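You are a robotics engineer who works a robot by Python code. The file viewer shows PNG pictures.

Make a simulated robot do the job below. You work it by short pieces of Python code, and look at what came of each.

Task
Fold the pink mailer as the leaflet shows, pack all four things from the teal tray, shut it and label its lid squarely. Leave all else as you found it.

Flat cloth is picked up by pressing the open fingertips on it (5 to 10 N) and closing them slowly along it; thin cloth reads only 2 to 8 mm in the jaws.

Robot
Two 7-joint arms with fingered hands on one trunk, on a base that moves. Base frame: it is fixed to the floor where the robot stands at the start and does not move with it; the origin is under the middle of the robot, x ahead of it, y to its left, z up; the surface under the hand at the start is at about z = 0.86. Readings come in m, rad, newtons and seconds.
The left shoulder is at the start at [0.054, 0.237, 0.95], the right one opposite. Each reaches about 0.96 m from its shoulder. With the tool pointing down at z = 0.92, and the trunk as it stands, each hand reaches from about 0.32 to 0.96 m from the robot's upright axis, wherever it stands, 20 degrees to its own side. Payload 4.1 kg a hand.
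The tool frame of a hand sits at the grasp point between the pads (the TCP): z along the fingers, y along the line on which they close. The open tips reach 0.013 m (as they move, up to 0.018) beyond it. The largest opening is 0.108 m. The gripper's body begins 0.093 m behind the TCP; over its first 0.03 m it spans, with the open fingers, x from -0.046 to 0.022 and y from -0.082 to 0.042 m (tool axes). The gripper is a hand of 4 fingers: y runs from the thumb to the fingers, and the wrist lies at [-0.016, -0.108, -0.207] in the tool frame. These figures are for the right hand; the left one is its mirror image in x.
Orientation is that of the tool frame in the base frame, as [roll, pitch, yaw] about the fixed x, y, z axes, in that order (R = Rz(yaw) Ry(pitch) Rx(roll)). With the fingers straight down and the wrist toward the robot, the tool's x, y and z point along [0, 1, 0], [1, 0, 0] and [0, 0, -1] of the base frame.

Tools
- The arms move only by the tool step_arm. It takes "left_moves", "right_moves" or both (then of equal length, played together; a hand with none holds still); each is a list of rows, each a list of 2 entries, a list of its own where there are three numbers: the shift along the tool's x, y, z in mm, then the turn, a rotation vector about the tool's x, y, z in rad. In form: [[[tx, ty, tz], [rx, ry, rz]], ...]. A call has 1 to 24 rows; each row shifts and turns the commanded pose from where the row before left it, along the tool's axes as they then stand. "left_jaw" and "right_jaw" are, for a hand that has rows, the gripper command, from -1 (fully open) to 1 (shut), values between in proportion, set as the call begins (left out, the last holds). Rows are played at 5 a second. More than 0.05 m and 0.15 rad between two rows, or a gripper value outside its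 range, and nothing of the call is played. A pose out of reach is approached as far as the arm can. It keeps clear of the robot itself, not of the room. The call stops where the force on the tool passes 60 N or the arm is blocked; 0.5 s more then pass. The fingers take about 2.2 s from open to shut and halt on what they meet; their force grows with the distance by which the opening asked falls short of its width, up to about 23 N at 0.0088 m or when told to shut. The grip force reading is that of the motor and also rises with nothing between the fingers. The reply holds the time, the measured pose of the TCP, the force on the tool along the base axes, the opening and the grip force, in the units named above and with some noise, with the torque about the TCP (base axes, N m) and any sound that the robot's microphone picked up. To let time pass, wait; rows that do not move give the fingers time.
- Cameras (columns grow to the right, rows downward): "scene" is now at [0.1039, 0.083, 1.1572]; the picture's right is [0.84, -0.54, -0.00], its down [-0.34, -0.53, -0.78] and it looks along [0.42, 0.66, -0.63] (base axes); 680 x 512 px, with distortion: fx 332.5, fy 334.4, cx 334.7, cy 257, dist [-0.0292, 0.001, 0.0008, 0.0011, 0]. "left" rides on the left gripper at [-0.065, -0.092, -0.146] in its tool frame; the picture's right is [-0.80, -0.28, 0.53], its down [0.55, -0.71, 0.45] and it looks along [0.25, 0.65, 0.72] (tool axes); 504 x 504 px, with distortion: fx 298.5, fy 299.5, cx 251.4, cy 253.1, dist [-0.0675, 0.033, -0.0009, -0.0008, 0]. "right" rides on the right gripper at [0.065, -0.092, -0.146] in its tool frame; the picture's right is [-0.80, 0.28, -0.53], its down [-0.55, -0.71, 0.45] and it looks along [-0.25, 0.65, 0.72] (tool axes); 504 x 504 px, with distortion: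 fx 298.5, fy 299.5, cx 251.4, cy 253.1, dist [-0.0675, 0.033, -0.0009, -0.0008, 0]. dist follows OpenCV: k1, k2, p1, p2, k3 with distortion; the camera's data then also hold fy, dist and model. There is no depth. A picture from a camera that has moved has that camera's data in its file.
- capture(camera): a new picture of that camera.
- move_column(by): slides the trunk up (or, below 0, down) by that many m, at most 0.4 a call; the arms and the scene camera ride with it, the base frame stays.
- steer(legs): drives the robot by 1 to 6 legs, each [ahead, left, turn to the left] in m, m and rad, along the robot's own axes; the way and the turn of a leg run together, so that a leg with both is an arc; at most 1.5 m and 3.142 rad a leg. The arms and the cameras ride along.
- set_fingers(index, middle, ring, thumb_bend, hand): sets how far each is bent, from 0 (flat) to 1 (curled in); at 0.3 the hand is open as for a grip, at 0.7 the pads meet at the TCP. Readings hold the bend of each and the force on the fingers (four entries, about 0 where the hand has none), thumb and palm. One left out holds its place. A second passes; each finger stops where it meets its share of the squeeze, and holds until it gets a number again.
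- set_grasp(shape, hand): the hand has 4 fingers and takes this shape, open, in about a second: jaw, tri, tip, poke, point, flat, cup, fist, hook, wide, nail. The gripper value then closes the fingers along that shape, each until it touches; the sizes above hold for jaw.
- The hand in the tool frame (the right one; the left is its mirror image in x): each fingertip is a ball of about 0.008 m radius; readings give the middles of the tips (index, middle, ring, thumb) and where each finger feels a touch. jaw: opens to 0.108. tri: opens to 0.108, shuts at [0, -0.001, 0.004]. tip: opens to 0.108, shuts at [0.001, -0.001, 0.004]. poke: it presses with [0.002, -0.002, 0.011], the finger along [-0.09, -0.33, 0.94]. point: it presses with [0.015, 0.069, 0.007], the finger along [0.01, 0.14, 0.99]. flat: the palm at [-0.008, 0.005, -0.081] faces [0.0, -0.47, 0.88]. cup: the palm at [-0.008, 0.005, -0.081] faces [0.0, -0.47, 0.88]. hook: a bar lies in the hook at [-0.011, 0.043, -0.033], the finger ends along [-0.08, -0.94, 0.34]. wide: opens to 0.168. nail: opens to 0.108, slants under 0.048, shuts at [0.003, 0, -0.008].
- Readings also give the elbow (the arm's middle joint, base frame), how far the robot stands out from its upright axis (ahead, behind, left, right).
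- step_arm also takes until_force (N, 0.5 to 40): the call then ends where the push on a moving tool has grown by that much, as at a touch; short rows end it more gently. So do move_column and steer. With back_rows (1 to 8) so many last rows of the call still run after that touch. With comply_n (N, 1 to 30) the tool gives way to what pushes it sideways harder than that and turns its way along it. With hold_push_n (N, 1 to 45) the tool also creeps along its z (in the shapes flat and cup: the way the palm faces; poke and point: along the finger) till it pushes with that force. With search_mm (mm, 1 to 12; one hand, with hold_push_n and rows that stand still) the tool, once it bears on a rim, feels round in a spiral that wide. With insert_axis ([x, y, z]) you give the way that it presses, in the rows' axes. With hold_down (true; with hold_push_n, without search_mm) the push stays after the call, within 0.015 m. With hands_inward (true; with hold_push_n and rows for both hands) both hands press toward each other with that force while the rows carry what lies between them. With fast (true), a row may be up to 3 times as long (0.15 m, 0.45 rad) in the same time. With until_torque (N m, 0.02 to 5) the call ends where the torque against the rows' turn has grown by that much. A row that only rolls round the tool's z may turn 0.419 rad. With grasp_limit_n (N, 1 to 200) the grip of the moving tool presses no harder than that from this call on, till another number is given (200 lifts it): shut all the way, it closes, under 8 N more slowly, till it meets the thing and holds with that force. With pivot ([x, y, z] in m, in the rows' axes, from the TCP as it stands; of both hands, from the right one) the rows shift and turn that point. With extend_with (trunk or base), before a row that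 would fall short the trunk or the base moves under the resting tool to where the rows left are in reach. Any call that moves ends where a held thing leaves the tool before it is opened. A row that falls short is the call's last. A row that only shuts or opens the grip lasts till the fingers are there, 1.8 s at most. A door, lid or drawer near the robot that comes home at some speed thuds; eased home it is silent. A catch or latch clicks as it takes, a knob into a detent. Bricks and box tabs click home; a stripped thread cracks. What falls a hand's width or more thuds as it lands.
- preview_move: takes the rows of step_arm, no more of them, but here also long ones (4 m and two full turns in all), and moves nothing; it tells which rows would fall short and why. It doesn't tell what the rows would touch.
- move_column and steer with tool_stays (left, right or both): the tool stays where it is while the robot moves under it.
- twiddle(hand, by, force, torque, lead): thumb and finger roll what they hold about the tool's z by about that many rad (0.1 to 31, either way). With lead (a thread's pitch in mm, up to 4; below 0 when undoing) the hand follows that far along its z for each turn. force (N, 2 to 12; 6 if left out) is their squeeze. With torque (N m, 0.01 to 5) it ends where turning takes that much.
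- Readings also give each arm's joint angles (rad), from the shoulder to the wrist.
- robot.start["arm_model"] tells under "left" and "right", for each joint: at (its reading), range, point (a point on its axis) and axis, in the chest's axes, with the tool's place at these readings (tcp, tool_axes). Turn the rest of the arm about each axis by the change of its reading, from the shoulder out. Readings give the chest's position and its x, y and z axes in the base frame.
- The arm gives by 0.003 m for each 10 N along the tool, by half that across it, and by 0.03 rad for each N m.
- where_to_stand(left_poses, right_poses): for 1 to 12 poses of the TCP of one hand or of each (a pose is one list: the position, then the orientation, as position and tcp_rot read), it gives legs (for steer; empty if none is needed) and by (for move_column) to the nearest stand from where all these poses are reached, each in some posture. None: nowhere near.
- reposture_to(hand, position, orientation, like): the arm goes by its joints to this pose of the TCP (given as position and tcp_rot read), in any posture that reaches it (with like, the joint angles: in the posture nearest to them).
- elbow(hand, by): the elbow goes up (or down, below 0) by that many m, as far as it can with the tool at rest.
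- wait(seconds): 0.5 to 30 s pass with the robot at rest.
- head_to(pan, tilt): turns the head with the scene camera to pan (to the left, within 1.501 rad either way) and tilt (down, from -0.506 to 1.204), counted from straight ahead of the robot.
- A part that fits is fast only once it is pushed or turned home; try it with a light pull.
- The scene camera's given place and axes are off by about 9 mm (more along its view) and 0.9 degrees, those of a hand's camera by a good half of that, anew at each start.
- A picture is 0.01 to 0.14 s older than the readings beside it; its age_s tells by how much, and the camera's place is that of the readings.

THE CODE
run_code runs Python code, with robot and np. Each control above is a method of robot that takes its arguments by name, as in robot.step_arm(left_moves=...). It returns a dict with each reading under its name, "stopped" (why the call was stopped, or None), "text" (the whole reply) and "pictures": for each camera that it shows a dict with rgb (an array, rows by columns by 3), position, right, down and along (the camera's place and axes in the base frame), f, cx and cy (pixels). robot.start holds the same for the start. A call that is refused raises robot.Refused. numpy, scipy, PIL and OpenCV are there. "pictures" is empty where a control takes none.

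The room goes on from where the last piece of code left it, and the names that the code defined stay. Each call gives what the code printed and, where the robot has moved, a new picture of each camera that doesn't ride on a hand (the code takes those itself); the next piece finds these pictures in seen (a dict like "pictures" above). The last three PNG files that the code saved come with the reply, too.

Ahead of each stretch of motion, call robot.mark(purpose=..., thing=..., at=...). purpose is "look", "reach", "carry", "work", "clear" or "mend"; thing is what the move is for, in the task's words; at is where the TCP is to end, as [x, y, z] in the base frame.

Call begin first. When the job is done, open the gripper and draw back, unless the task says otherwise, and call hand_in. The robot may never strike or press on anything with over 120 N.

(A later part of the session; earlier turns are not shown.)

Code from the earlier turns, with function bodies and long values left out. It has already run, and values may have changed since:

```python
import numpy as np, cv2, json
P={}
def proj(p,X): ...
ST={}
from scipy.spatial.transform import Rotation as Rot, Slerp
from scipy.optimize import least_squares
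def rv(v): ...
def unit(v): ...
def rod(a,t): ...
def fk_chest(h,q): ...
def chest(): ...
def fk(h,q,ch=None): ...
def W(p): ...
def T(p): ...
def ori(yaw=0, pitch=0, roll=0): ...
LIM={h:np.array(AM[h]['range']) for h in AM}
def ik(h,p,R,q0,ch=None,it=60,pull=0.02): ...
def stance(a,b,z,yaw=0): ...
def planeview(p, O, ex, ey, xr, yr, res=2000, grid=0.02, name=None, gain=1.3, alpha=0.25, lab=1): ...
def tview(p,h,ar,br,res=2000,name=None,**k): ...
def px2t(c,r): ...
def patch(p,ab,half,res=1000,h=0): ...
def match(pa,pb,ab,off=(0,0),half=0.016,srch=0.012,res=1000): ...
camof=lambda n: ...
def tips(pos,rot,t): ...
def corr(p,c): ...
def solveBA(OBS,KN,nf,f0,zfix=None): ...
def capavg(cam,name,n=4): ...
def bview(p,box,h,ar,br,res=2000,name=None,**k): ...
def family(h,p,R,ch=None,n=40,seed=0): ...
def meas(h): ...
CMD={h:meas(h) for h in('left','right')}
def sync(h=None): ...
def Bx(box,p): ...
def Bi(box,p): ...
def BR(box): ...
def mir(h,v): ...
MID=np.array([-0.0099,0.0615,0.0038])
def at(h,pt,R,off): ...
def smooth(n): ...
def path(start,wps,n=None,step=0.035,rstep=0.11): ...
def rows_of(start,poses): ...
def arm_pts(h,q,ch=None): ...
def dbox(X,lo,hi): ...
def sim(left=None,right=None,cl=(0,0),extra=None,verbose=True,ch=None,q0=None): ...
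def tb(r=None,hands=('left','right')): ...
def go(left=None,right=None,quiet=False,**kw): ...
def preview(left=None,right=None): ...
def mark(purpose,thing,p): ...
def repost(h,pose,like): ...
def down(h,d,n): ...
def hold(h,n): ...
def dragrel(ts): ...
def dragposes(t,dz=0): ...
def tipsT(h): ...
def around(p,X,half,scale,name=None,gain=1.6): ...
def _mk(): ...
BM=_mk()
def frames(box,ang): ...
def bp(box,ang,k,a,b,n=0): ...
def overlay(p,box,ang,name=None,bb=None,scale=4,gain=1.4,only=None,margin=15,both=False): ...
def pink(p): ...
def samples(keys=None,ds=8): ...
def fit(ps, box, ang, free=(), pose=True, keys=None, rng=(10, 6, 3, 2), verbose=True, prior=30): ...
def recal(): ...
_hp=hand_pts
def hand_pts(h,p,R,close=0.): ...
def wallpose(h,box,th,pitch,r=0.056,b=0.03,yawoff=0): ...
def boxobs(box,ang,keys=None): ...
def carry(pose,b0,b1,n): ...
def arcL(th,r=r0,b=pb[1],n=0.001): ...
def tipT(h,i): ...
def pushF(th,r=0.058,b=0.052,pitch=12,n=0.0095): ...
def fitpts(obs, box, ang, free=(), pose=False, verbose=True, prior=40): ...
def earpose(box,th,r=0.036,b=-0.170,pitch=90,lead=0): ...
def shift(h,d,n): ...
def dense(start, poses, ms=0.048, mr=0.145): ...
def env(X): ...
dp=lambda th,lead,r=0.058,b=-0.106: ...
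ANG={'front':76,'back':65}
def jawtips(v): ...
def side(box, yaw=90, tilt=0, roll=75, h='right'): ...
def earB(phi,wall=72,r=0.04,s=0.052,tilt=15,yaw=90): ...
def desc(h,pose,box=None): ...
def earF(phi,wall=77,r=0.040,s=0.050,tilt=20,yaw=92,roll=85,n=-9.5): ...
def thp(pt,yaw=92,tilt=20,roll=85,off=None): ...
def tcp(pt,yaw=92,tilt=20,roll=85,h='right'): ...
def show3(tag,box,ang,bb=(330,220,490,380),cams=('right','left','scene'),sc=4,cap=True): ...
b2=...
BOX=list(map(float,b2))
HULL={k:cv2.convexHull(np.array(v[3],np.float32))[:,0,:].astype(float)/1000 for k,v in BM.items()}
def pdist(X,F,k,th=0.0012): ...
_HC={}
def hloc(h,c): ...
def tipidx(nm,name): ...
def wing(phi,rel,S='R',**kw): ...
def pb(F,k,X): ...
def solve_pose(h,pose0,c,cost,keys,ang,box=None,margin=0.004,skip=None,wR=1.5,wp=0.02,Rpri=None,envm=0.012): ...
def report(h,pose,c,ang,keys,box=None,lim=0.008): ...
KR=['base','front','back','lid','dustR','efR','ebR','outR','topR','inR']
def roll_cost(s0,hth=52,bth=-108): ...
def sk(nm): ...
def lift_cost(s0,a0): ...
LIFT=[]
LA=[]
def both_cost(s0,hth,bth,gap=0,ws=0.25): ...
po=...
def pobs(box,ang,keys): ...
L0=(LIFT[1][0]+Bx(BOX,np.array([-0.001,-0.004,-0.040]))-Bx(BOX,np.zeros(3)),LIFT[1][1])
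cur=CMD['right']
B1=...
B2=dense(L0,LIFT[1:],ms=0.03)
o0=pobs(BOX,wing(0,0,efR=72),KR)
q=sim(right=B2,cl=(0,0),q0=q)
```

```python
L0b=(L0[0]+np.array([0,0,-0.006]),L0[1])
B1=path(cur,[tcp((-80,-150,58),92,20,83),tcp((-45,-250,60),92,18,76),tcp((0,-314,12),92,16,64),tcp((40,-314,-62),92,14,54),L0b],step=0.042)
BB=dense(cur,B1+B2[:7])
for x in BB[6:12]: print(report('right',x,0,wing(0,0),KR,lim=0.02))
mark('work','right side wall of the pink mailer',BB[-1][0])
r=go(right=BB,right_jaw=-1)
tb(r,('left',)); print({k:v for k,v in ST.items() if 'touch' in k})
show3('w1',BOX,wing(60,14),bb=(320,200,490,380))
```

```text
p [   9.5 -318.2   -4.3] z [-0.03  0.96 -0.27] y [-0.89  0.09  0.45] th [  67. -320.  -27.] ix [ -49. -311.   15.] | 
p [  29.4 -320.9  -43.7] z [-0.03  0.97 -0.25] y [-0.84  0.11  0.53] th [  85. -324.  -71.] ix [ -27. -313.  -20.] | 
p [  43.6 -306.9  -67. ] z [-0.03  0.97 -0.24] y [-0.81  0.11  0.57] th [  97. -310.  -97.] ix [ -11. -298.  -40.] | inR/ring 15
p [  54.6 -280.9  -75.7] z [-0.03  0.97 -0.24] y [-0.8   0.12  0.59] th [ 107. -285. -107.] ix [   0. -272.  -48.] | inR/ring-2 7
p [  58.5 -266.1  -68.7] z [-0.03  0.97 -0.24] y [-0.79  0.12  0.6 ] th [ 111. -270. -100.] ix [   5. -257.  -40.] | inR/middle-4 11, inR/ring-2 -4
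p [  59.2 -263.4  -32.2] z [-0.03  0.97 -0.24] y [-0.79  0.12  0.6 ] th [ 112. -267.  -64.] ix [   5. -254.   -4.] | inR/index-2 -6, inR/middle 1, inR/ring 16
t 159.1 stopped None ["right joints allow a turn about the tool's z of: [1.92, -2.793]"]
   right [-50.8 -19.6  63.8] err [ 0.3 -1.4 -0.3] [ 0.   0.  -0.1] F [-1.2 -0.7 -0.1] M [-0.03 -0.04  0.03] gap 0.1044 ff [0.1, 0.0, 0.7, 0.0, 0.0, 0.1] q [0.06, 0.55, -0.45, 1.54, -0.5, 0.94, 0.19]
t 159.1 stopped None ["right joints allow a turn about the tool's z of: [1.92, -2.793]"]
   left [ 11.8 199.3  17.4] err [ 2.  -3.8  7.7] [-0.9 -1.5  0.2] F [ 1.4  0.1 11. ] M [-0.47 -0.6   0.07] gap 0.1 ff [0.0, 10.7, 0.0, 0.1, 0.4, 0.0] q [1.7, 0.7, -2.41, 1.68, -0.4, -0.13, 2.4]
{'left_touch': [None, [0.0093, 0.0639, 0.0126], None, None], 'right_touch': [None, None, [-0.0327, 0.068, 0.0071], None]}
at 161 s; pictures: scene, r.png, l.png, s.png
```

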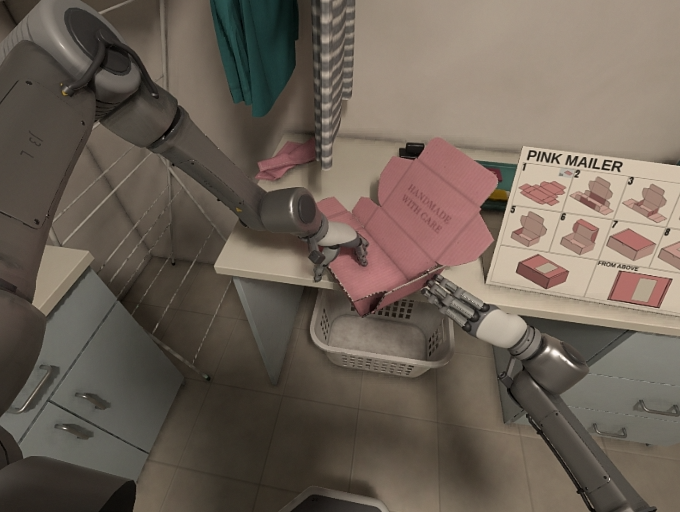

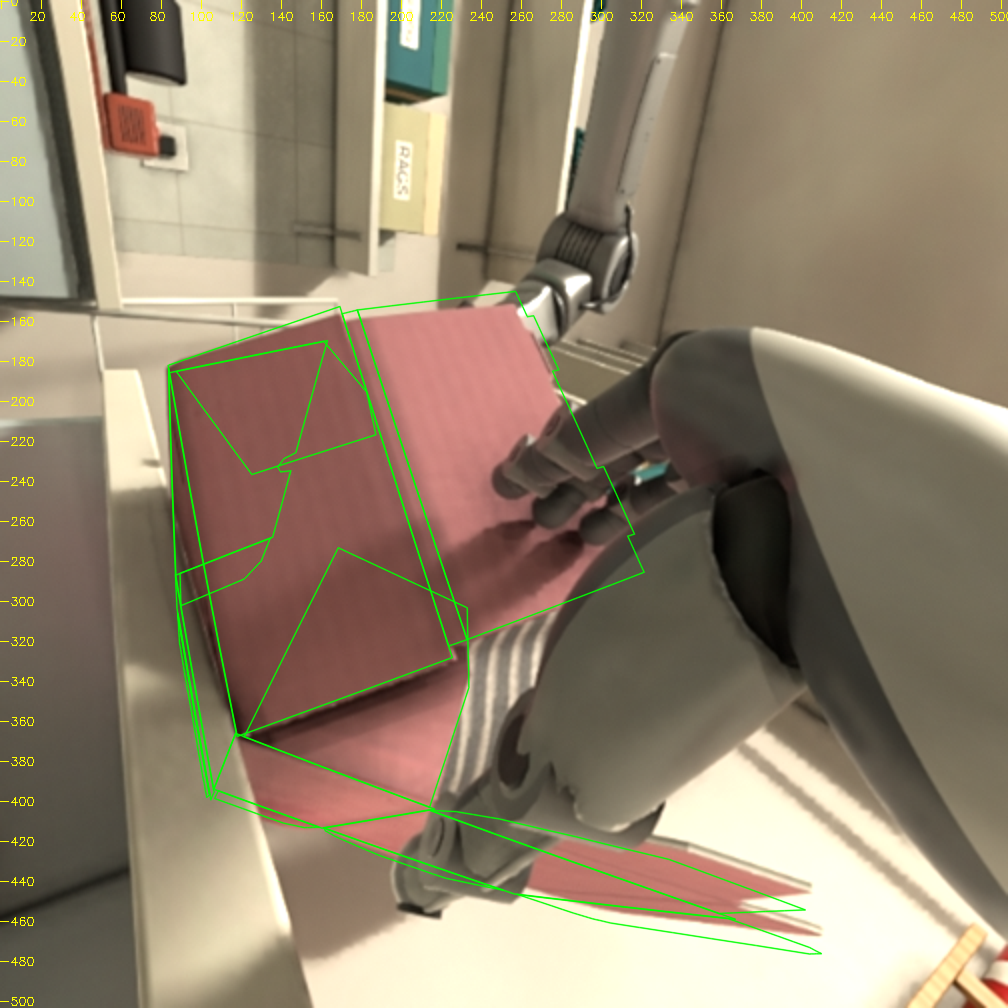

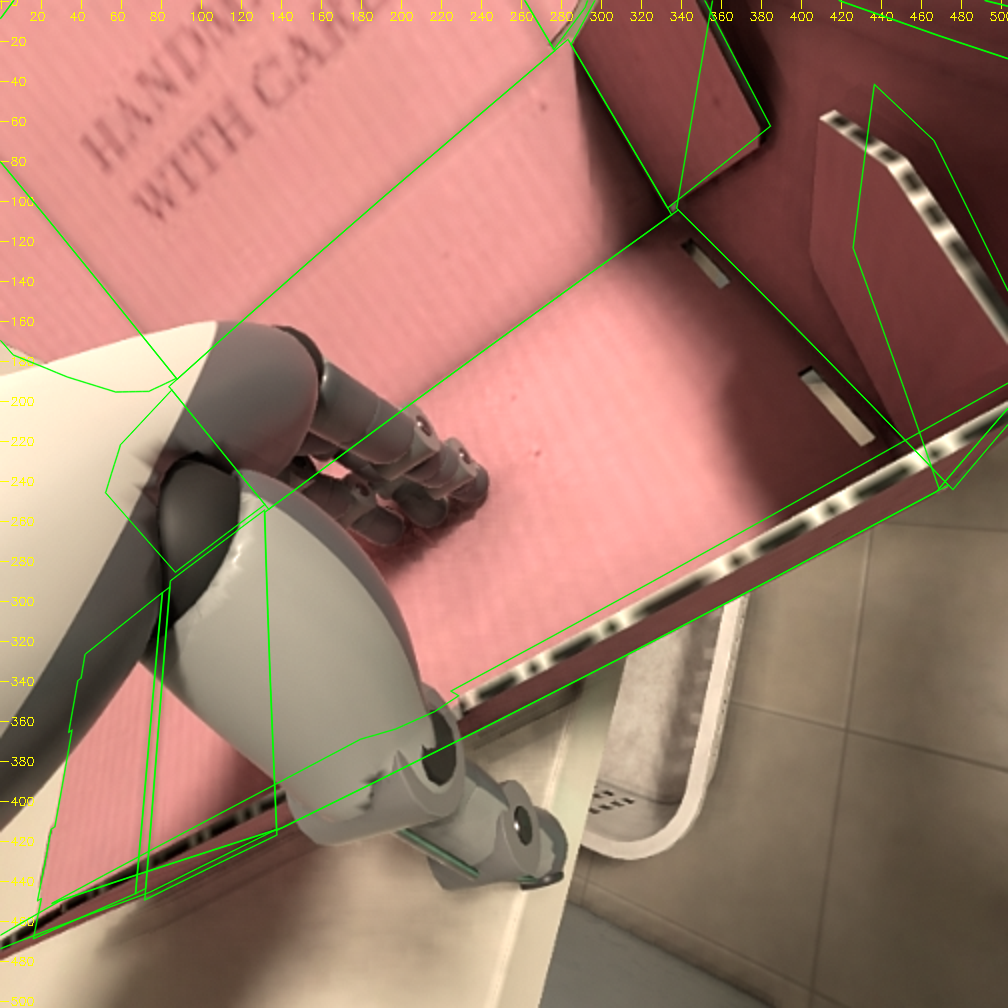

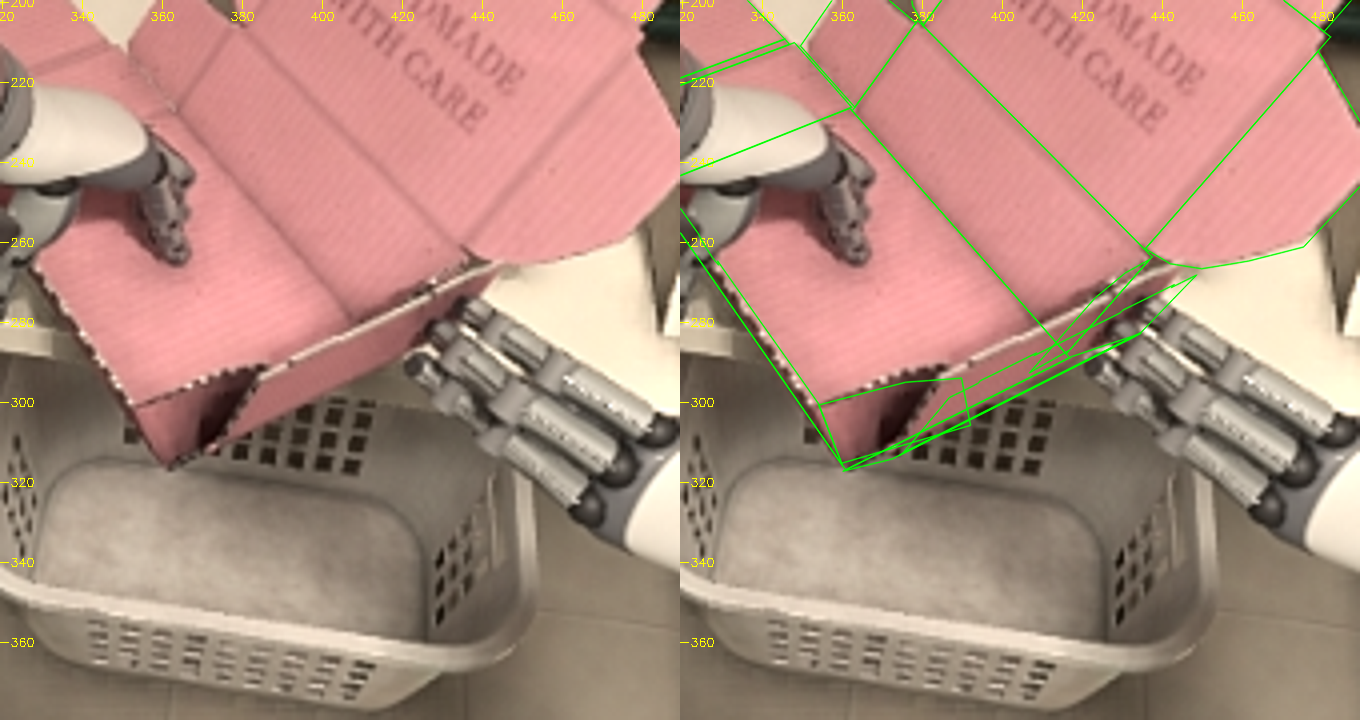

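```python
def fitw(obs,box,ang,free=(),pose=False,S='R'):
    # like fitpts, with 'rel' shared between the two strip creases
    def unpack(x):
        b=list(np.array(box)+(x[:3]*np.array([.001,.001,.3]) if pose else 0)); a=dict(ang)
        for i,k in enumerate(free):
            if k=='rel': a['top'+S]=ang.get('top'+S,0)+x[3+i]/2; a['in'+S]=ang.get('in'+S,0)+x[3+i]/2
            else: a[k]=ang.get(k,0)+x[3+i]
        return b,a
    def res(x):
        F=frames(*unpack(x)); o=[]
        for n,k,g,uv in obs:
            uv=np.array(uv,float); g=np.array(g,float).reshape(-1,2)/1000
            if len(g)==2: g=np.linspace(g[0],g[1],25)
            u=proj(P[n],W(F[k][1]+np.c_[g,np.zeros(len(g))]@F[k][0].T))
            if len(g)==1: o+=list(u[0]-uv)
            else:
                i=min(np.linalg.norm(u-uv,axis=1).argmin(),23); t=unit(u[i+1]-u[i]); o.append(t[0]*(uv[1]-u[i,1])-t[1]*(uv[0]-u[i,0]))
        return np.r_[o,x/40]
    so=least_squares(res,np.zeros(3+len(free))); b,a=unpack(so.x)
    print('fitw',np.round(b,4).tolist(),{k:round(float(v),1) for k,v in a.items()},'res',np.round(so.fun[:-len(so.x)],1).tolist())
    return [float(v) for v in b],{k:float(v) for k,v in a.items()}
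b_,a_=fit([P['s_w1'],P['l_w1']],BOX,wing(58,25,back=54,front=73),free=('back','front'),keys=['lid','tuck','dustR','dustL','inL','ebL','front'])
ob=[('r_w1','outR',(-76,-191.5),(170,155.5)),('r_w1','outR',(76,-191.5),(228,329.5)),('r_w1','inR',(-69,-269),(256.5,151.5)),('s_w1','inR',(-69,-269),(386,291)),('s_w1','inR',(69,-269),(445,264.5)),
    ('l_w1','efR',(-131,-184),(413,57)),('l_w1','ebR',(77.5,-184),(379,70))]
b_,a_=fitw(ob,b_,a_,free=('outR','rel','efR','ebR'))
```

```text
fit box [0.0429, 0.1561, -51.2497] {'back': np.float64(52.0), 'front': np.float64(72.1)} n [103, 42] med 0.4 {'back': 0, 'front': 46}
fitw [0.0429, 0.1561, -51.2497] {'front': 72.1, 'back': 52.0, 'ebR': 75.9, 'efR': 81.0, 'outR': 63.9, 'topR': 6.6, 'inR': 6.6} res [0.5, 1.0, -2.2, -1.5, -0.9, 0.4, -2.5, 2.9, 0.5, -0.6, -1.2, -2.2, -1.4, -2.0]
at 161 s; pictures: none, as the robot has not moved
```

```python
BOX=b_; ANG.update(front=72,back=52,efR=81,ebR=76)
C1=B2[7:]
po=C1[-1]; C2=[]
for bk,c,s0 in [(56,0.0,42),(64,0.05,42),(73,0.1,44),(81,0.15,46),(87,0.15,48)]:
    A=wing(89,14,back=bk,ebR=89,efR=89); po=solve_pose('right',po,c,both_cost(s0,52,-106,0),KR,A,skip=sk,margin=0.002,wR=4); C2.append(po)
    print(bk,report('right',po,c,A,KR,lim=0.006),np.round(pb(frames(BOX,A),'inR',po[0]+po[1]@MID)))
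q=sim(right=C1+C2,cl=(0,0.1))
print([ (round(np.linalg.norm(a[0])),round(np.linalg.norm(a[1]),2)) for a in rows_of(CMD['right'],C1+C2)])
```

```text
56 p [  70.2 -114.4   82.6] z [-0.15  0.99 -0.  ] y [-0.6  -0.09  0.79] th [ 112. -106.   38.] ix [  26. -117.  125.] | back/thumb-1 -0, ebR/thumb-1 -0, inR/index 0, inR/middle 1, inR/ring 5 [  40. -252.  -10.]
64 p [  66.1 -114.4   85.2] z [-0.16  0.99 -0.  ] y [-0.61 -0.1   0.79] th [ 106. -106.   43.] ix [  23. -117.  126.] | back/thumb 0, ebR/thumb-1 0, inR/index 0, inR/middle 1, inR/ring 5 [  36. -254.  -11.]
73 p [  61.6 -114.2   88.5] z [-0.16  0.99  0.  ] y [-0.6 -0.1  0.8] th [  99. -106.   48.] ix [  21. -117.  127.] | back/thumb 0, ebR/thumb-1 0, inR/index -0, inR/middle 1, inR/ring 5 [  32. -258.  -12.]
81 p [  58.1 -114.    91.1] z [-0.16  0.99  0.01] y [-0.57 -0.1   0.82] th [  93. -106.   51.] ix [  20. -116.  129.] | back/thumb 0, ebR/thumb-1 1, inR/index -0, inR/middle 0, inR/ring 4 [  31. -262.  -12.]
87 p [  53.1 -113.7   92.8] z [-0.16  0.99  0.  ] y [-0.56 -0.09  0.82] th [  87. -106.   52.] ix [  15. -116.  131.] | back/thumb 0, ebR/thumb-1 1, outR/thumb-1 1, inR/index 0, inR/middle 0, inR/ring 4 [  26. -264.  -12.]
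  n 9 joint margin {'right': (np.float64(0.8), 8)} {'right': [0.22, 0.39, -0.51, 1.37, -0.34, 1.04, 0.23]}
   r:table 21@3 wrist
[(21, np.float64(0.05)), (19, np.float64(0.06)), (15, np.float64(0.07)), (16, np.float64(0.12)), (11, np.float64(0.05)), (5, np.float64(0.01)), (6, np.float64(0.02)), (4, np.float64(0.04)), (5, np.float64(0.01))]
at 161 s; pictures: none, as the robot has not moved
```

```python
mark('work','right side wall and back wall of the pink mailer',C2[-1][0])
r=go(right=C1,quiet=True)
r=go(right=C2,right_jaw=-0.7)
tb(r,('left',)); print({k:v for k,v in ST.items() if 'touch' in k}); print(np.round([Bi(BOX,t)*1000 for t in tipsT('right')],1))
A_=wing(89,14,back=87,ebR=89,efR=89)
show3('w2',BOX,A_,bb=(320,130,490,340))
```

```text
t 163.7 stopped None ["right joints allow a turn about the tool's z of: [1.745, -3.142]"]
   right [-11.5  42.8  92.7] err [ 1.1 -0.7 -0.1] [ 0.1 -0.3  0.2] F [ 1.1 -2.8  2.1] M [-0.   -0.09  0.  ] gap 0.0725 ff [0.7, 0.5, 0.5, 0.0, 1.8, 0.0] q [0.21, 0.39, -0.5, 1.37, -0.36, 1.05, 0.24]
t 163.7 stopped None ["right joints allow a turn about the tool's z of: [1.745, -3.142]"]
   left [ 13.3 199.4  18.1] err [ 3.5 -3.7  8.4] [-0.8 -1.4  0.1] F [ 0.8  0.7 12.6] M [-0.49 -0.64  0.06] gap 0.0998 ff [0.0, 12.0, 0.0, 0.0, 0.4, 0.0] q [1.7, 0.71, -2.41, 1.68, -0.4, -0.13, 2.4]
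{'left_touch': [None, [0.0105, 0.0621, 0.0126], None, [0.0055, -0.0439, -0.0438]], 'right_touch': [[0.0083, 0.041, 0.0119], [-0.0079, 0.0463, 0.013], [-0.0379, 0.0411, -0.06], [0.0018, -0.0349, 0.0049]]}
[[  23.3 -113.8  123.7]
 [  35.5 -112.7  136. ]
 [  48.4 -114.2  148.5]
 [  77.9 -105.5   63.3]]
at 164 s; pictures: scene, r.png, l.png, s.png
```

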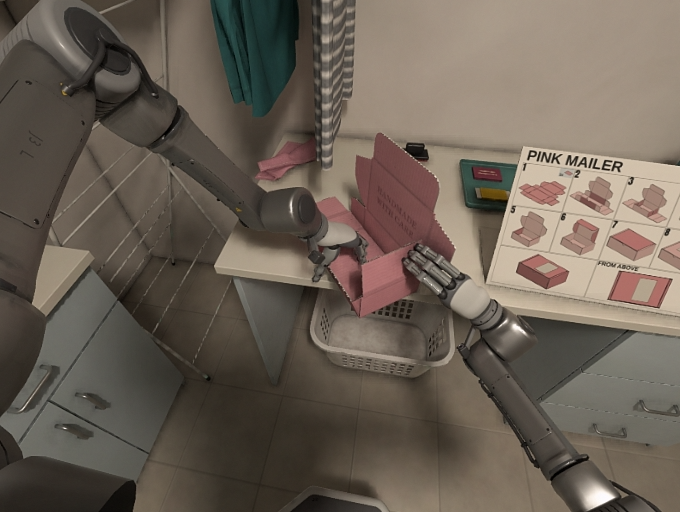

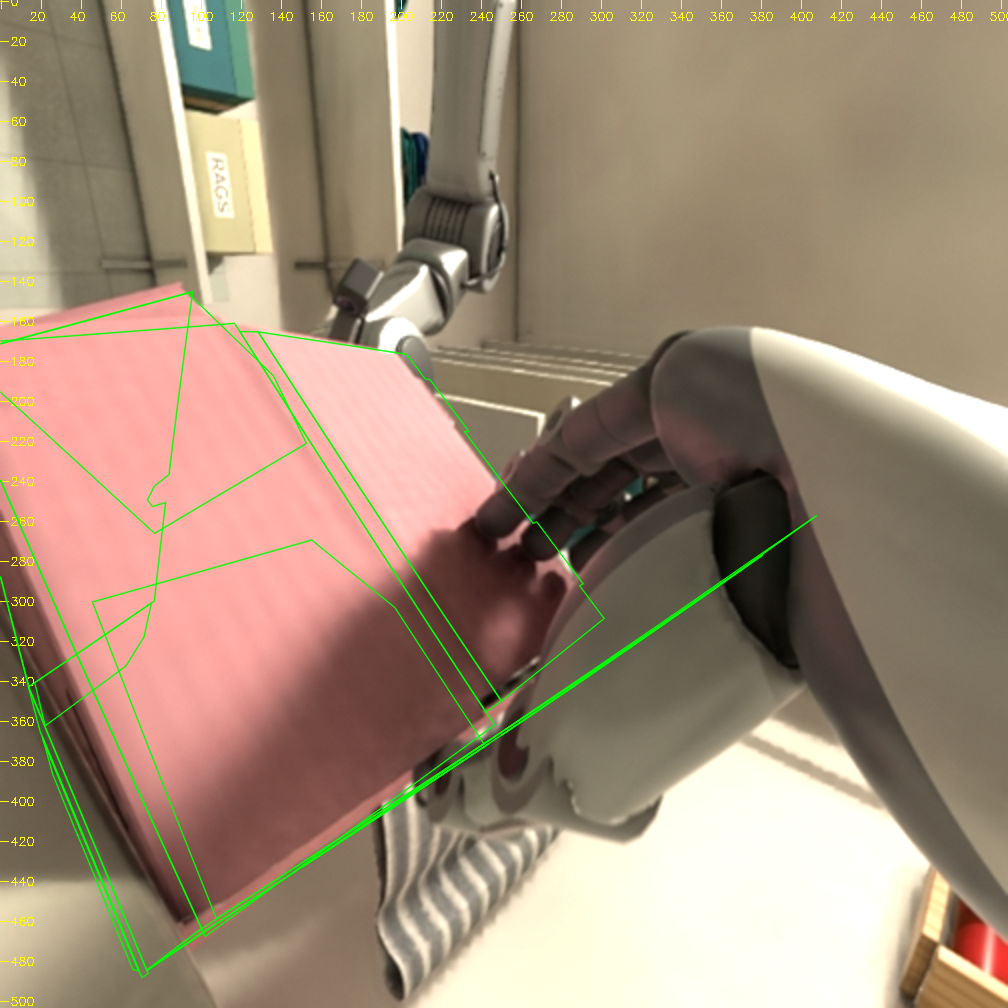

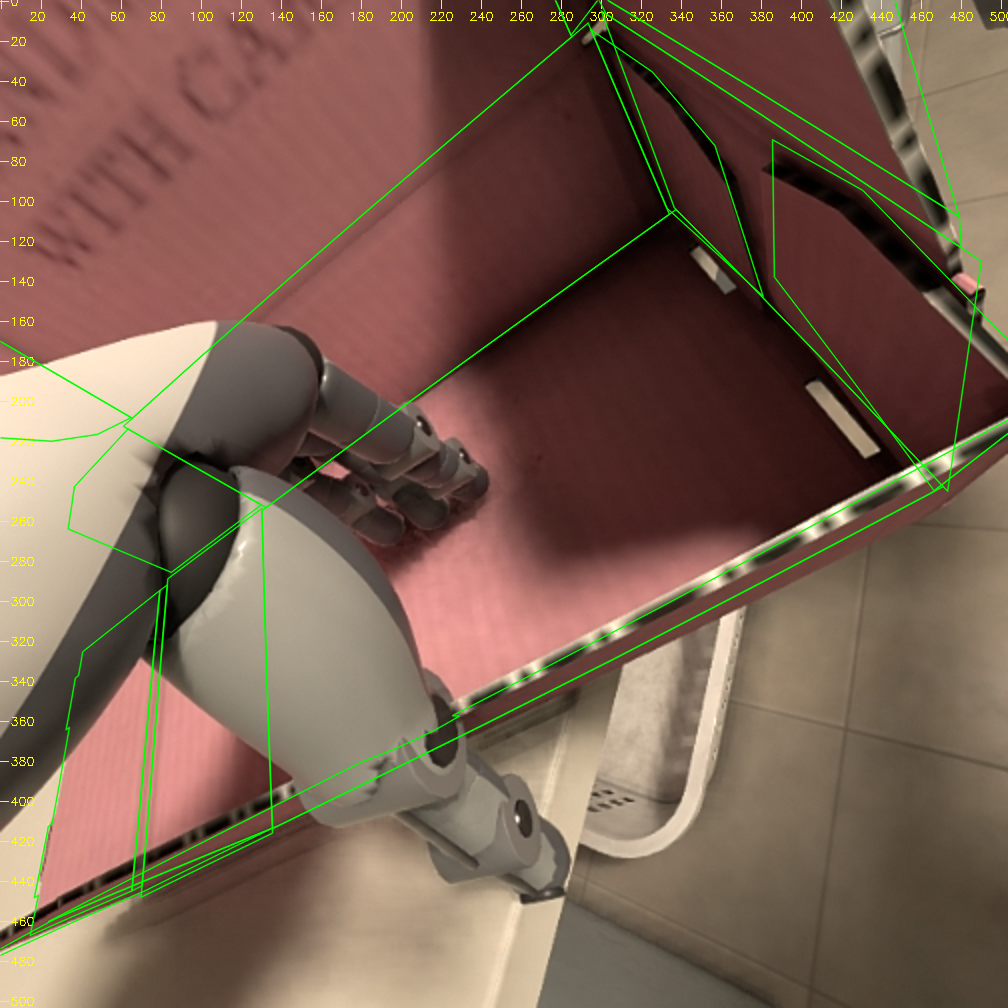

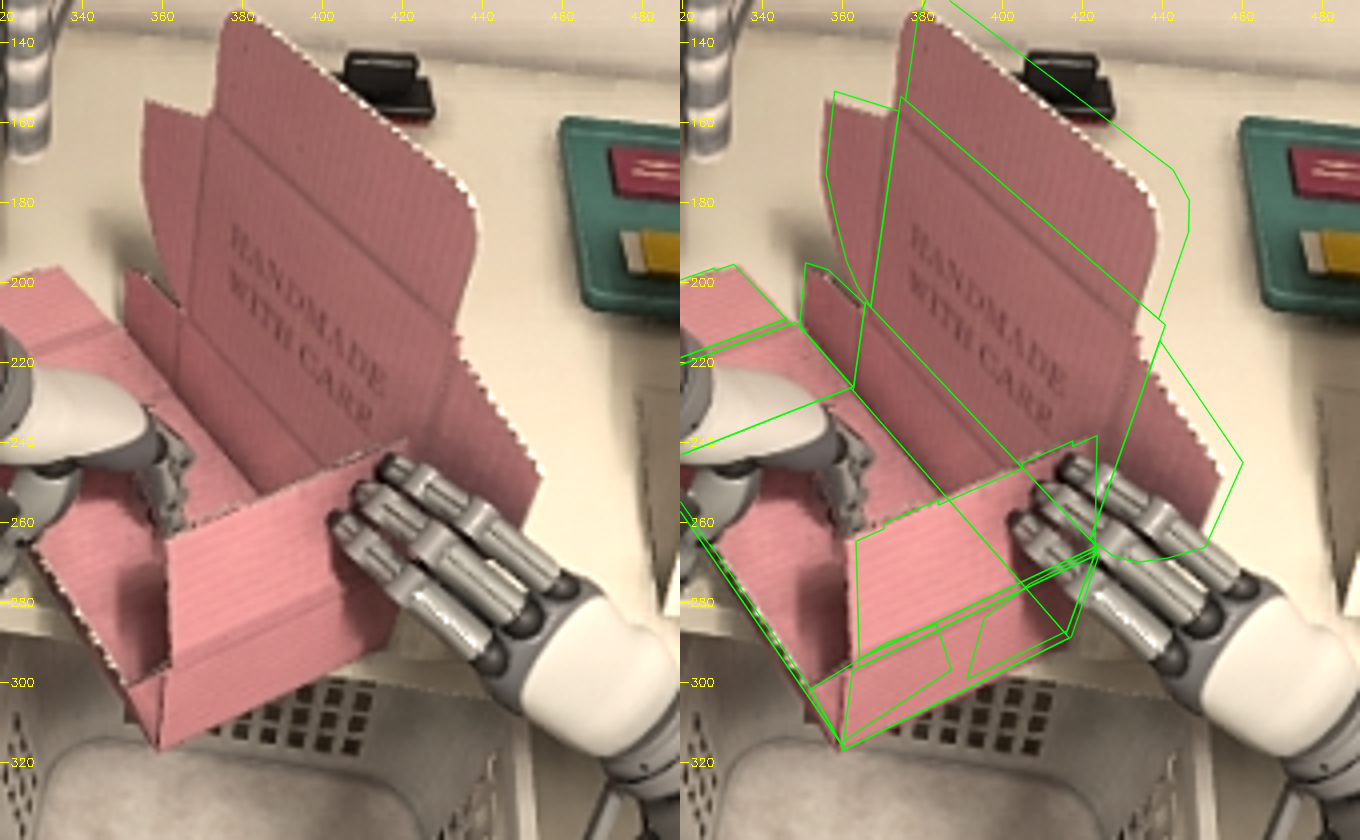

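```python
print(r['text'])
b_,a_=fit([P['s_w2'],P['l_w2'],P['r_w2']],BOX,wing(89,14,back=91,front=72,ebR=89,efR=89),free=('back','front','lid'),keys=['lid','tuck','dustR','dustL','inL','outL','ebL','front'])
ob=[('l_w2','base',(-54,-110),(435,226)),('l_w2','base',(-24,-110),(405.5,190.5)),('l_w2','base',(24,-110),(364.5,145)),('l_w2','base',(54,-110),(347.5,125)),
    ('s_w2','base',(-74.5,-116.5),(359.5,316.8)),('s_w2','base',(74.5,-116.5),(415.8,291)),('s_w2','inR',(-69,-269),(361.3,264.8)),('s_w2','inR',(69,-269),(421,239.5)),('s_w2','outR',(-76,-191.5),(361,298.5)),
    ('l_w2','efR',(-131,-184),(383,82)),('r_w2','inR',(-69,-269),(202,176.5))]
b2,a2=fitw(ob,b_,a_,free=('outR','rel','efR'),pose=True)
overlay(P['s_w2'],b_,a2,'s',scale=4,bb=(320,120,470,330),both=True); overlay(P['l_w2'],b_,a2,'l',scale=2,bb=(0,0,504,504))
```

```text
time: 163.7
left_position: [0.188, 0.291, 0.8791]
left_tcp_rot: [-3.098, -0.009, 1.111]
left_force: [0.5, 1.0, 12.6]
left_ft_torque: [-0.21, -0.78, 0.06]
left_finger_gap: 0.0998
left_grasp_force: 0.1
left_shape: jaw
left_bend: [0.3, 0.31, 0.3, 0.36]
left_finger forces: [0.0, 12.0, 0.0, 0.0, 0.4, 0.0]
left_fingertips: [[-0.0095, 0.0595, 0.0033], [0.0106, 0.06, 0.0053], [0.0282, 0.0618, 0.0016], [0.007, -0.0576, 0.0005]]
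left_touch: [-, [0.0105, 0.0621, 0.0126], -, [0.0055, -0.0439, -0.0438]]
left_joint angles: [1.705, 0.707, -2.407, 1.677, -0.405, -0.129, 2.402]
left_elbow: [-0.0643, 0.4789, 1.352]
right_position: [0.2237, 0.1365, 0.9537]
right_tcp_rot: [1.562, 0.606, 2.787]
right_force: [2.1, -2.2, 2.1]
right_ft_torque: [0.03, -0.08, 0.0]
right_finger_gap: 0.0725
right_grasp_force: 2.4
right_shape: jaw
right_bend: [0.43, 0.42, 0.4, 0.44]
right_finger forces: [0.7, 0.5, 0.5, 0.0, 1.8, 0.0]
right_fingertips: [[0.0076, 0.043, 0.0047], [-0.0095, 0.0461, 0.0039], [-0.0269, 0.0493, 0.0005], [-0.0034, -0.0382, 0.0037]]
right_touch: [[0.0083, 0.041, 0.0119], [-0.0079, 0.0463, 0.013], [-0.0379, 0.0411, -0.06], [0.0018, -0.0349, 0.0049]]
right_joint angles: [0.211, 0.389, -0.499, 1.372, -0.356, 1.054, 0.237]
right_elbow: [-0.0453, -0.2843, 0.9176]
right joints allow a turn about the tool's z of: [1.745, -3.142]
trunk travel left (down, up): [-0.77, 0.17]
robot x, y, heading: [-0.3532, -0.0148, 0.384]
stands out: [0.692, 0.289, 0.426, 0.448]
chest position: [-0.3487, -0.0123, 1.2626]
chest axes: [[0.9265, 0.3763, -0.0027], [-0.3763, 0.9265, 0.0006], [0.0027, 0.0004, 1.0]]
head pan, tilt: [0.15, 0.85]
fit box [0.039, 0.1563, -52.2179] {'back': np.float64(86.4), 'front': np.float64(73.4), 'lid': np.float64(5.3)} n [111, 42, 30] med 0.39 {'back': 0, 'front': 59, 'lid': 17}
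fitw [0.0412, 0.1575, -52.359] {'front': 73.4, 'back': 86.4, 'ebR': 89.0, 'efR': 91.8, 'outR': 89.1, 'topR': 7.3, 'inR': 7.3, 'lid': 5.3} res [1.1, 1.1, -0.8, -0.1, 1.0, 0.3, -1.4, -1.8, -1.0, 0.4, -0.2, -0.8, -0.4, 0.1, 1.2, -0.2, -0.8, -1.0, -1.5, -2.0, -2.8, -1.6]
at 164 s; pictures: s.png, l.png
```

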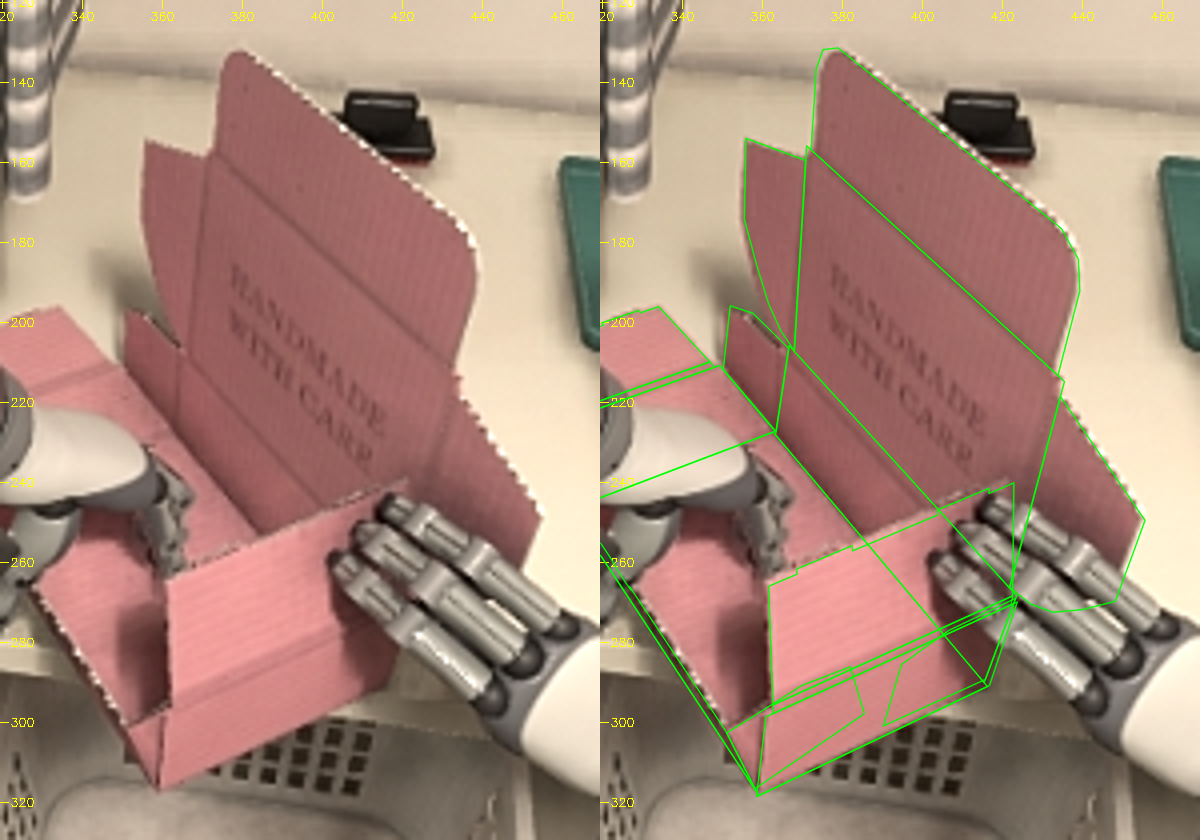

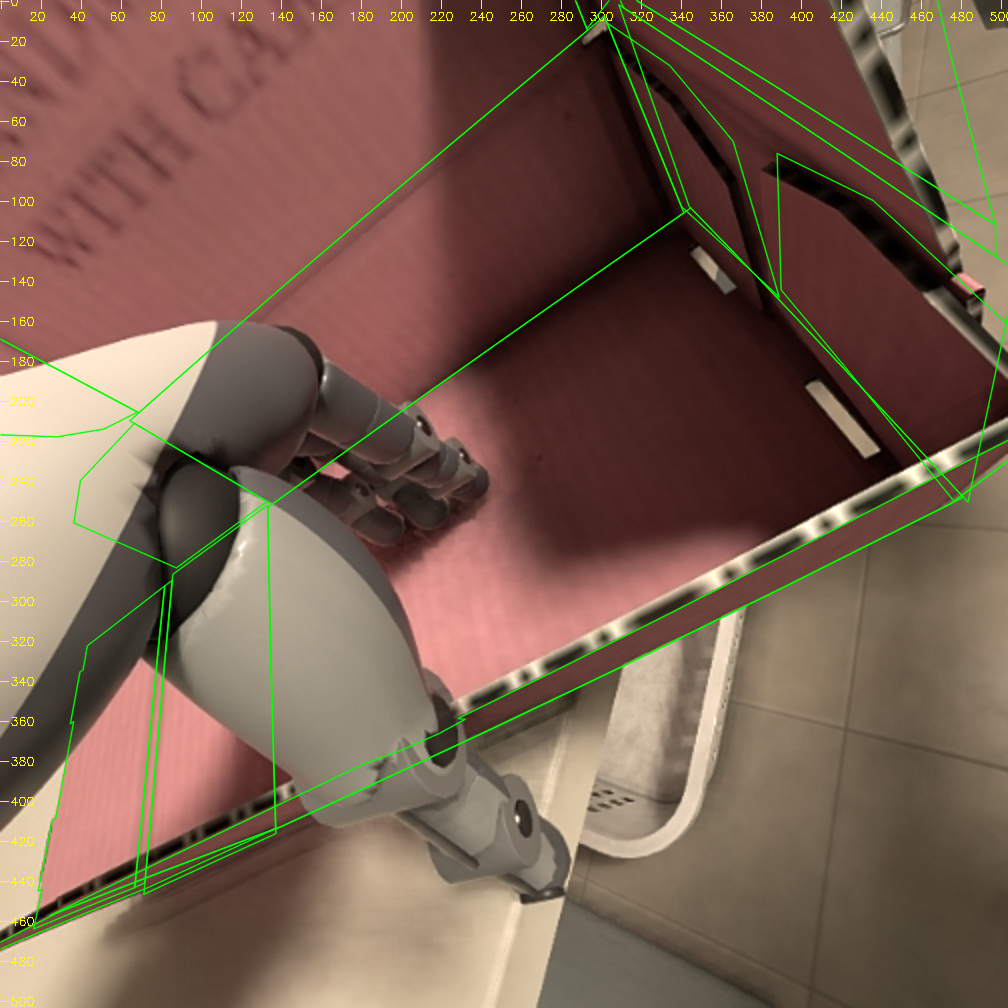

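```python
BOX=b2; ANG.update(front=73.4,back=90,efR=90,ebR=89)
print('left tips',np.round([Bi(BOX,t)*1000 for t in tipsT('left')],1).tolist()); print('right tips',np.round([Bi(BOX,t)*1000 for t in tipsT('right')],1).tolist())
def hloc(h,c):
    cs=tuple(np.round(c,3)) if np.ndim(c) else (round(c,3),)*4
    k=(h,cs)
    if k not in _HC:
        out=None
        for n,cc in zip(('index','middle','ring','thumb'),cs):
            o=_hp(h,np.zeros(3),np.eye(3),cc)
            if out is None: out=[a for a in o if a[2] not in('index','middle','ring','thumb')]
            out+=[a for a in o if a[2]==n]
        _HC[k]=(np.array([a[0] for a in out]),np.array([a[1] for a in out]),np.array([a[2] for a in out]))
    return _HC[k]
def cnow(h):
    t=np.array(ST[h+'_fingertips']); return (float((0.061-t[0,1])/0.053),float((0.062-t[1,1])/0.054),float((0.062-t[2,1])/0.054),float((0.061+t[3,1])/0.052))
cR=cnow('right'); print(cR)
print('now',report('right',meas('right'),cR,wing(89,14),KR,lim=0.004))
def roll_cost(s0,hth=56,bth=-107):
    def cost(X,nm,F,p,R):
        t=pb(F,'back',X[tipidx(nm,'thumb')]); I=[tipidx(nm,k) for k in('index','middle','ring')]; f=pb(F,'inR',X[I]); j=f[:,2].argmax()
        return [(t[2]+9.7)*2,(t[1]-bth)*0.6,(t[0]-74.5-hth)*0.1,(f[j,2]+9.7)*2,(-f[0,1]-198-s0)*0.25]
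    return cost
po=CMD['right']; ROLL=[]
for rel,s0 in ((22,44),(35,46),(50,47),(65,47),(80,47),(95,47),(110,47),(122,48),(132,50)):
    A=wing(91.5,rel,back=88,front=87,ebR=90,efR=90)
    po=solve_pose('right',po,cR,roll_cost(s0),KR,A,skip=sk,margin={'*':0.003,'dustR':0.007,'lid':0.006},wR=3); ROLL.append(po)
    print(rel,report('right',po,cR,A,KR,lim=0.006), np.round(pb(frames(BOX,A),'inR',po[0]+po[1]@hloc('right',cR)[0][tipidx(hloc('right',cR)[2],'index')])))
q=sim(right=ROLL,cl=(0,0.33))
```

```text
left tips [[9.6, -1.8, 12.1], [8.6, 18.3, 10.3], [9.3, 35.9, 14.1], [-108.1, 6.4, 20.2]]
right tips [[27.7, -112.9, 123.7], [39.9, -111.6, 136.0], [52.8, -112.8, 148.5], [82.1, -103.6, 63.3]]
(0.339622641509434, 0.2944444444444444, 0.23518518518518525, 0.4384615384615385)
now p [  58.7 -111.8   92.7] z [-0.18  0.98  0.01] y [-0.56 -0.11  0.82] th [  83. -105.   64.] ix [  27. -114.  123.] | back/thumb -2, lid/thumb 4, dustR/ring-9 0, ebR/thumb-1 1, outR/thumb-1 -1, inR/index -4, inR/middle -3, inR/ring 1
22 p [  63.7 -109.4   92.1] z [0.01 1.   0.01] y [-0.5  -0.    0.86] th [  86. -107.   61.] ix [  34. -105.  125.] | back/thumb -0, ebR/thumb-1 1, outR/thumb-1 1, inR/index -0, inR/middle 5 [  34. -240.  -10.]
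35 p [  63.9 -103.8   92.1] z [ 0.13  0.99 -0.08] y [-0.49  0.14  0.86] th [  86. -107.   61.] ix [ 36. -93. 124.] | back/thumb -0, lid/ring 6, ebR/thumb-1 -0, outR/thumb-1 -0, inR/index -0 [  36. -243.  -10.]
50 p [ 62.5 -99.1  89. ] z [ 0.2   0.96 -0.21] y [-0.53  0.29  0.8 ] th [  86. -108.   60.] ix [ 33. -82. 117.] | back/thumb-1 -1, ebR/thumb-1 -1, outR/thumb-1 -1, inR/index 0 [  33. -243.  -10.]
65 p [ 61.5 -95.3  83.4] z [ 0.24  0.91 -0.32] y [-0.56  0.4   0.73] th [  86. -109.   57.] ix [ 31. -74. 108.] | back/thumb-1 -1, ebR/thumb-1 -1, outR/thumb-1 -1, inR/index 0 [  31. -242.  -10.]
80 p [ 60.1 -92.7  77.1] z [ 0.27  0.87 -0.42] y [-0.59  0.49  0.63] th [  86. -109.   54.] ix [ 29. -69.  97.] | back/thumb-1 -1, ebR/thumb-1 -1, outR/thumb-1 -1, inR/index 0 [  29. -241.  -10.]
95 p [ 58.3 -91.2  70.2] z [ 0.28  0.82 -0.5 ] y [-0.64  0.55  0.53] th [  86. -109.   51.] ix [ 25. -66.  85.] | back/thumb-1 -1, ebR/thumb-1 -1, outR/thumb-1 -1, inR/index 0 [  25. -241.  -10.]
110 p [ 56.2 -91.2  63. ] z [ 0.28  0.78 -0.55] y [-0.7   0.56  0.44] th [  86. -110.   48.] ix [ 21. -66.  73.] | back/thumb-1 -1, ebR/thumb-1 -1, outR/thumb-1 -1, inR/index -0 [  21. -240.  -10.]
122 p [ 54.8 -91.5  56.9] z [ 0.3   0.75 -0.59] y [-0.74  0.57  0.35] th [  86. -110.   45.] ix [ 19. -67.  63.] | back/thumb-1 -1, ebR/thumb-1 -1, outR/thumb-1 -2, topR/index-7 3, inR/index 0 [  19. -242.  -10.]
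132 p [ 55.5 -90.5  48.3] z [ 0.36  0.62 -0.69] y [-0.71  0.67  0.23] th [  86. -113.   41.] ix [ 21. -63.  49.] | back/thumb-1 -1, ebR/thumb-1 -1, outR/thumb-1 -2, topR/index-8 3, inR/index 0 [  21. -251.  -10.]
  n 9 joint margin {'right': (np.float64(0.56), 8)} {'right': [0.8, 0.91, -1.42, 1.96, -0.32, -0.46, 0.61]}
   r:table 31@8 thumb
at 164 s; pictures: none, as the robot has not moved
```

```python
mark('work','front wall of the pink mailer',CMD['left'][0])
r=robot.set_fingers(thumb_bend=0.47,hand='left'); tb(r)
print(ST['left_bend'],ST['left_fingertips'],ST['left_touch'],ST['right_bend'])
print('left tips',np.round([Bi(BOX,t)*1000 for t in tipsT('left')],1).tolist())
pl=capavg('left','l_w3')
b_,a_=fit([pl],BOX,wing(89,14,front=85),free=('front',),pose=False,keys=['front'])
overlay(pl,BOX,a_,'l',scale=2,bb=(0,0,504,504))
```

```text
t 165.8 stopped None []
   left [ 13.5 200.2  17. ] err [ 3.8 -2.9  7.3] [-0.8 -1.1  0.1] F [-0.3  0.1 11. ] M [-0.38 -0.46  0.03] gap 0.1028 ff [0.0, 10.2, 0.0, 0.0, 0.1, 0.1] q [1.7, 0.7, -2.41, 1.68, -0.4, -0.13, 2.4]
   right [-12.9  41.7  93.3] err [-0.4 -1.7  0.5] [ 0.2 -0.2  0.2] F [-0.5 -0.8  0.2] M [ 0.04 -0.06  0.01] gap 0.0748 ff [0.0, 1.1, 0.1, 0.0, 0.6, 0.0] q [0.21, 0.39, -0.5, 1.37, -0.35, 1.05, 0.24]
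[0.3, 0.31, 0.3, 0.36] [[-0.0095, 0.0595, 0.0033], [0.01, 0.0611, 0.0027], [0.0282, 0.0618, 0.0016], [0.007, -0.0576, 0.0005]] [None, [0.01, 0.0628, 0.0122], None, None] [0.42, 0.42, 0.37, 0.43]
left tips [[9.1, -1.3, 10.9], [9.4, 18.3, 11.5], [8.9, 36.5, 12.7], [-108.6, 7.1, 19.2]]
fit box [0.0412, 0.1575, -52.359] {'front': np.float64(85.0)} n [16] med 1.37 {'front': 16}
at 166 s; pictures: scene, l.png
```

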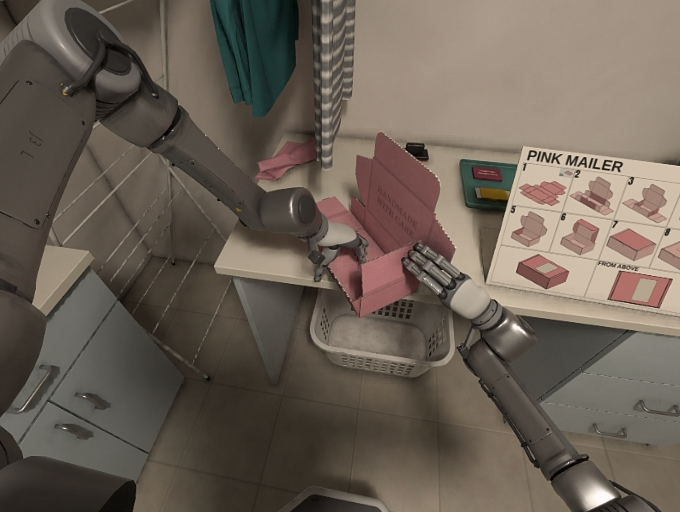

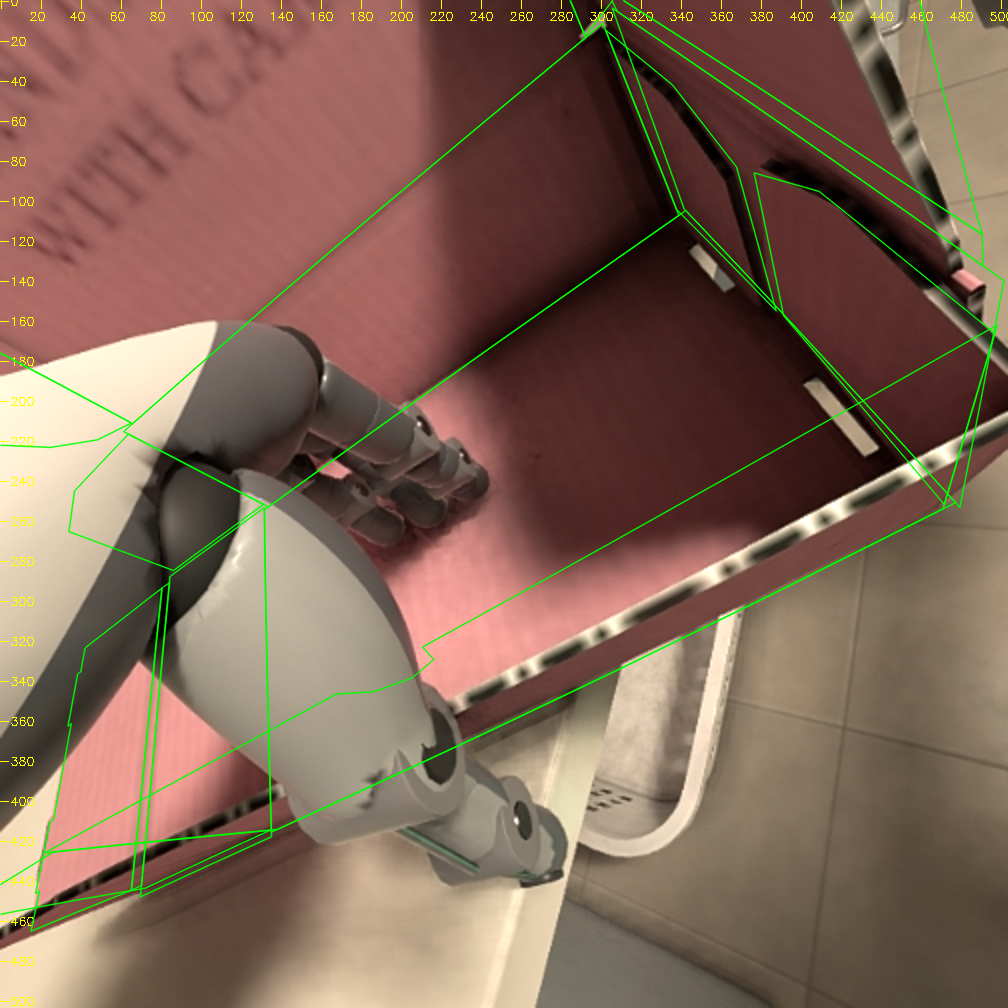

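```python
print(r['text'])
print([k for k in r.keys()])
```

```text
time: 165.8
left_position: [0.1879, 0.2918, 0.878]
left_tcp_rot: [-3.095, -0.006, 1.11]
left_force: [-0.3, 0.0, 11.0]
left_mean force: [-0.9, 0.85, 11.48]
left_ft_torque: [-0.18, -0.57, 0.03]
left_finger_gap: 0.1028
left_grasp_force: 5.7
left_shape: fingers
left_bend: [0.3, 0.31, 0.3, 0.36]
left_finger forces: [0.0, 10.2, 0.0, 0.0, 0.1, 0.1]
left_fingertips: [[-0.0095, 0.0595, 0.0033], [0.01, 0.0611, 0.0027], [0.0282, 0.0618, 0.0016], [0.007, -0.0576, 0.0005]]
left_touch: [-, [0.01, 0.0628, 0.0122], -, -]
left_joint angles: [1.705, 0.705, -2.409, 1.676, -0.403, -0.126, 2.402]
left_elbow: [-0.0649, 0.4818, 1.3493]
right_position: [0.2227, 0.135, 0.9543]
right_tcp_rot: [1.562, 0.605, 2.788]
right_force: [-0.2, -0.9, 0.2]
right_mean force: [-0.45, -1.28, 0.78]
right_ft_torque: [0.06, -0.04, 0.01]
right_finger_gap: 0.0748
right_grasp_force: 0.3
right_shape: jaw
right_bend: [0.42, 0.42, 0.37, 0.43]
right_finger forces: [0.0, 1.1, 0.1, 0.0, 0.6, 0.0]
right_fingertips: [[0.0084, 0.0445, 0.0052], [-0.0095, 0.0461, 0.0039], [-0.0281, 0.0524, 0.0005], [-0.0035, -0.0419, 0.0032]]
right_touch: [-, [-0.0084, 0.0463, 0.0125], -, [0.0012, -0.0379, 0.0053]]
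right_joint angles: [0.213, 0.389, -0.501, 1.37, -0.354, 1.054, 0.237]
right_elbow: [-0.0452, -0.2831, 0.9179]
trunk travel left (down, up): [-0.77, 0.17]
robot x, y, heading: [-0.3532, -0.0148, 0.384]
stands out: [0.692, 0.289, 0.426, 0.448]
chest position: [-0.348, -0.0127, 1.2635]
chest axes: [[0.9265, 0.3764, -0.0027], [-0.3764, 0.9265, 0.0004], [0.0026, 0.0007, 1.0]]
head pan, tilt: [0.15, 0.85]
['stopped', 'text', 'time', 'left_position', 'left_tcp_rot', 'left_force', 'left_mean force', 'left_ft_torque', 'left_finger_gap', 'left_grasp_force', 'left_shape', 'left_bend', 'left_finger forces', 'left_fingertips', 'left_touch', 'left_joint angles', 'left_elbow', 'right_position', 'right_tcp_rot', 'right_force', 'right_mean force', 'right_ft_torque', 'right_finger_gap', 'right_grasp_force', 'right_shape', 'right_bend', 'right_finger forces', 'right_fingertips', 'right_touch', 'right_joint angles', 'right_elbow', 'trunk travel left (down, up)', 'robot x, y, heading', 'stands out', 'chest position', 'chest axes', 'head pan, tilt', 'pictures']
at 166 s; pictures: none, as the robot has not moved
```

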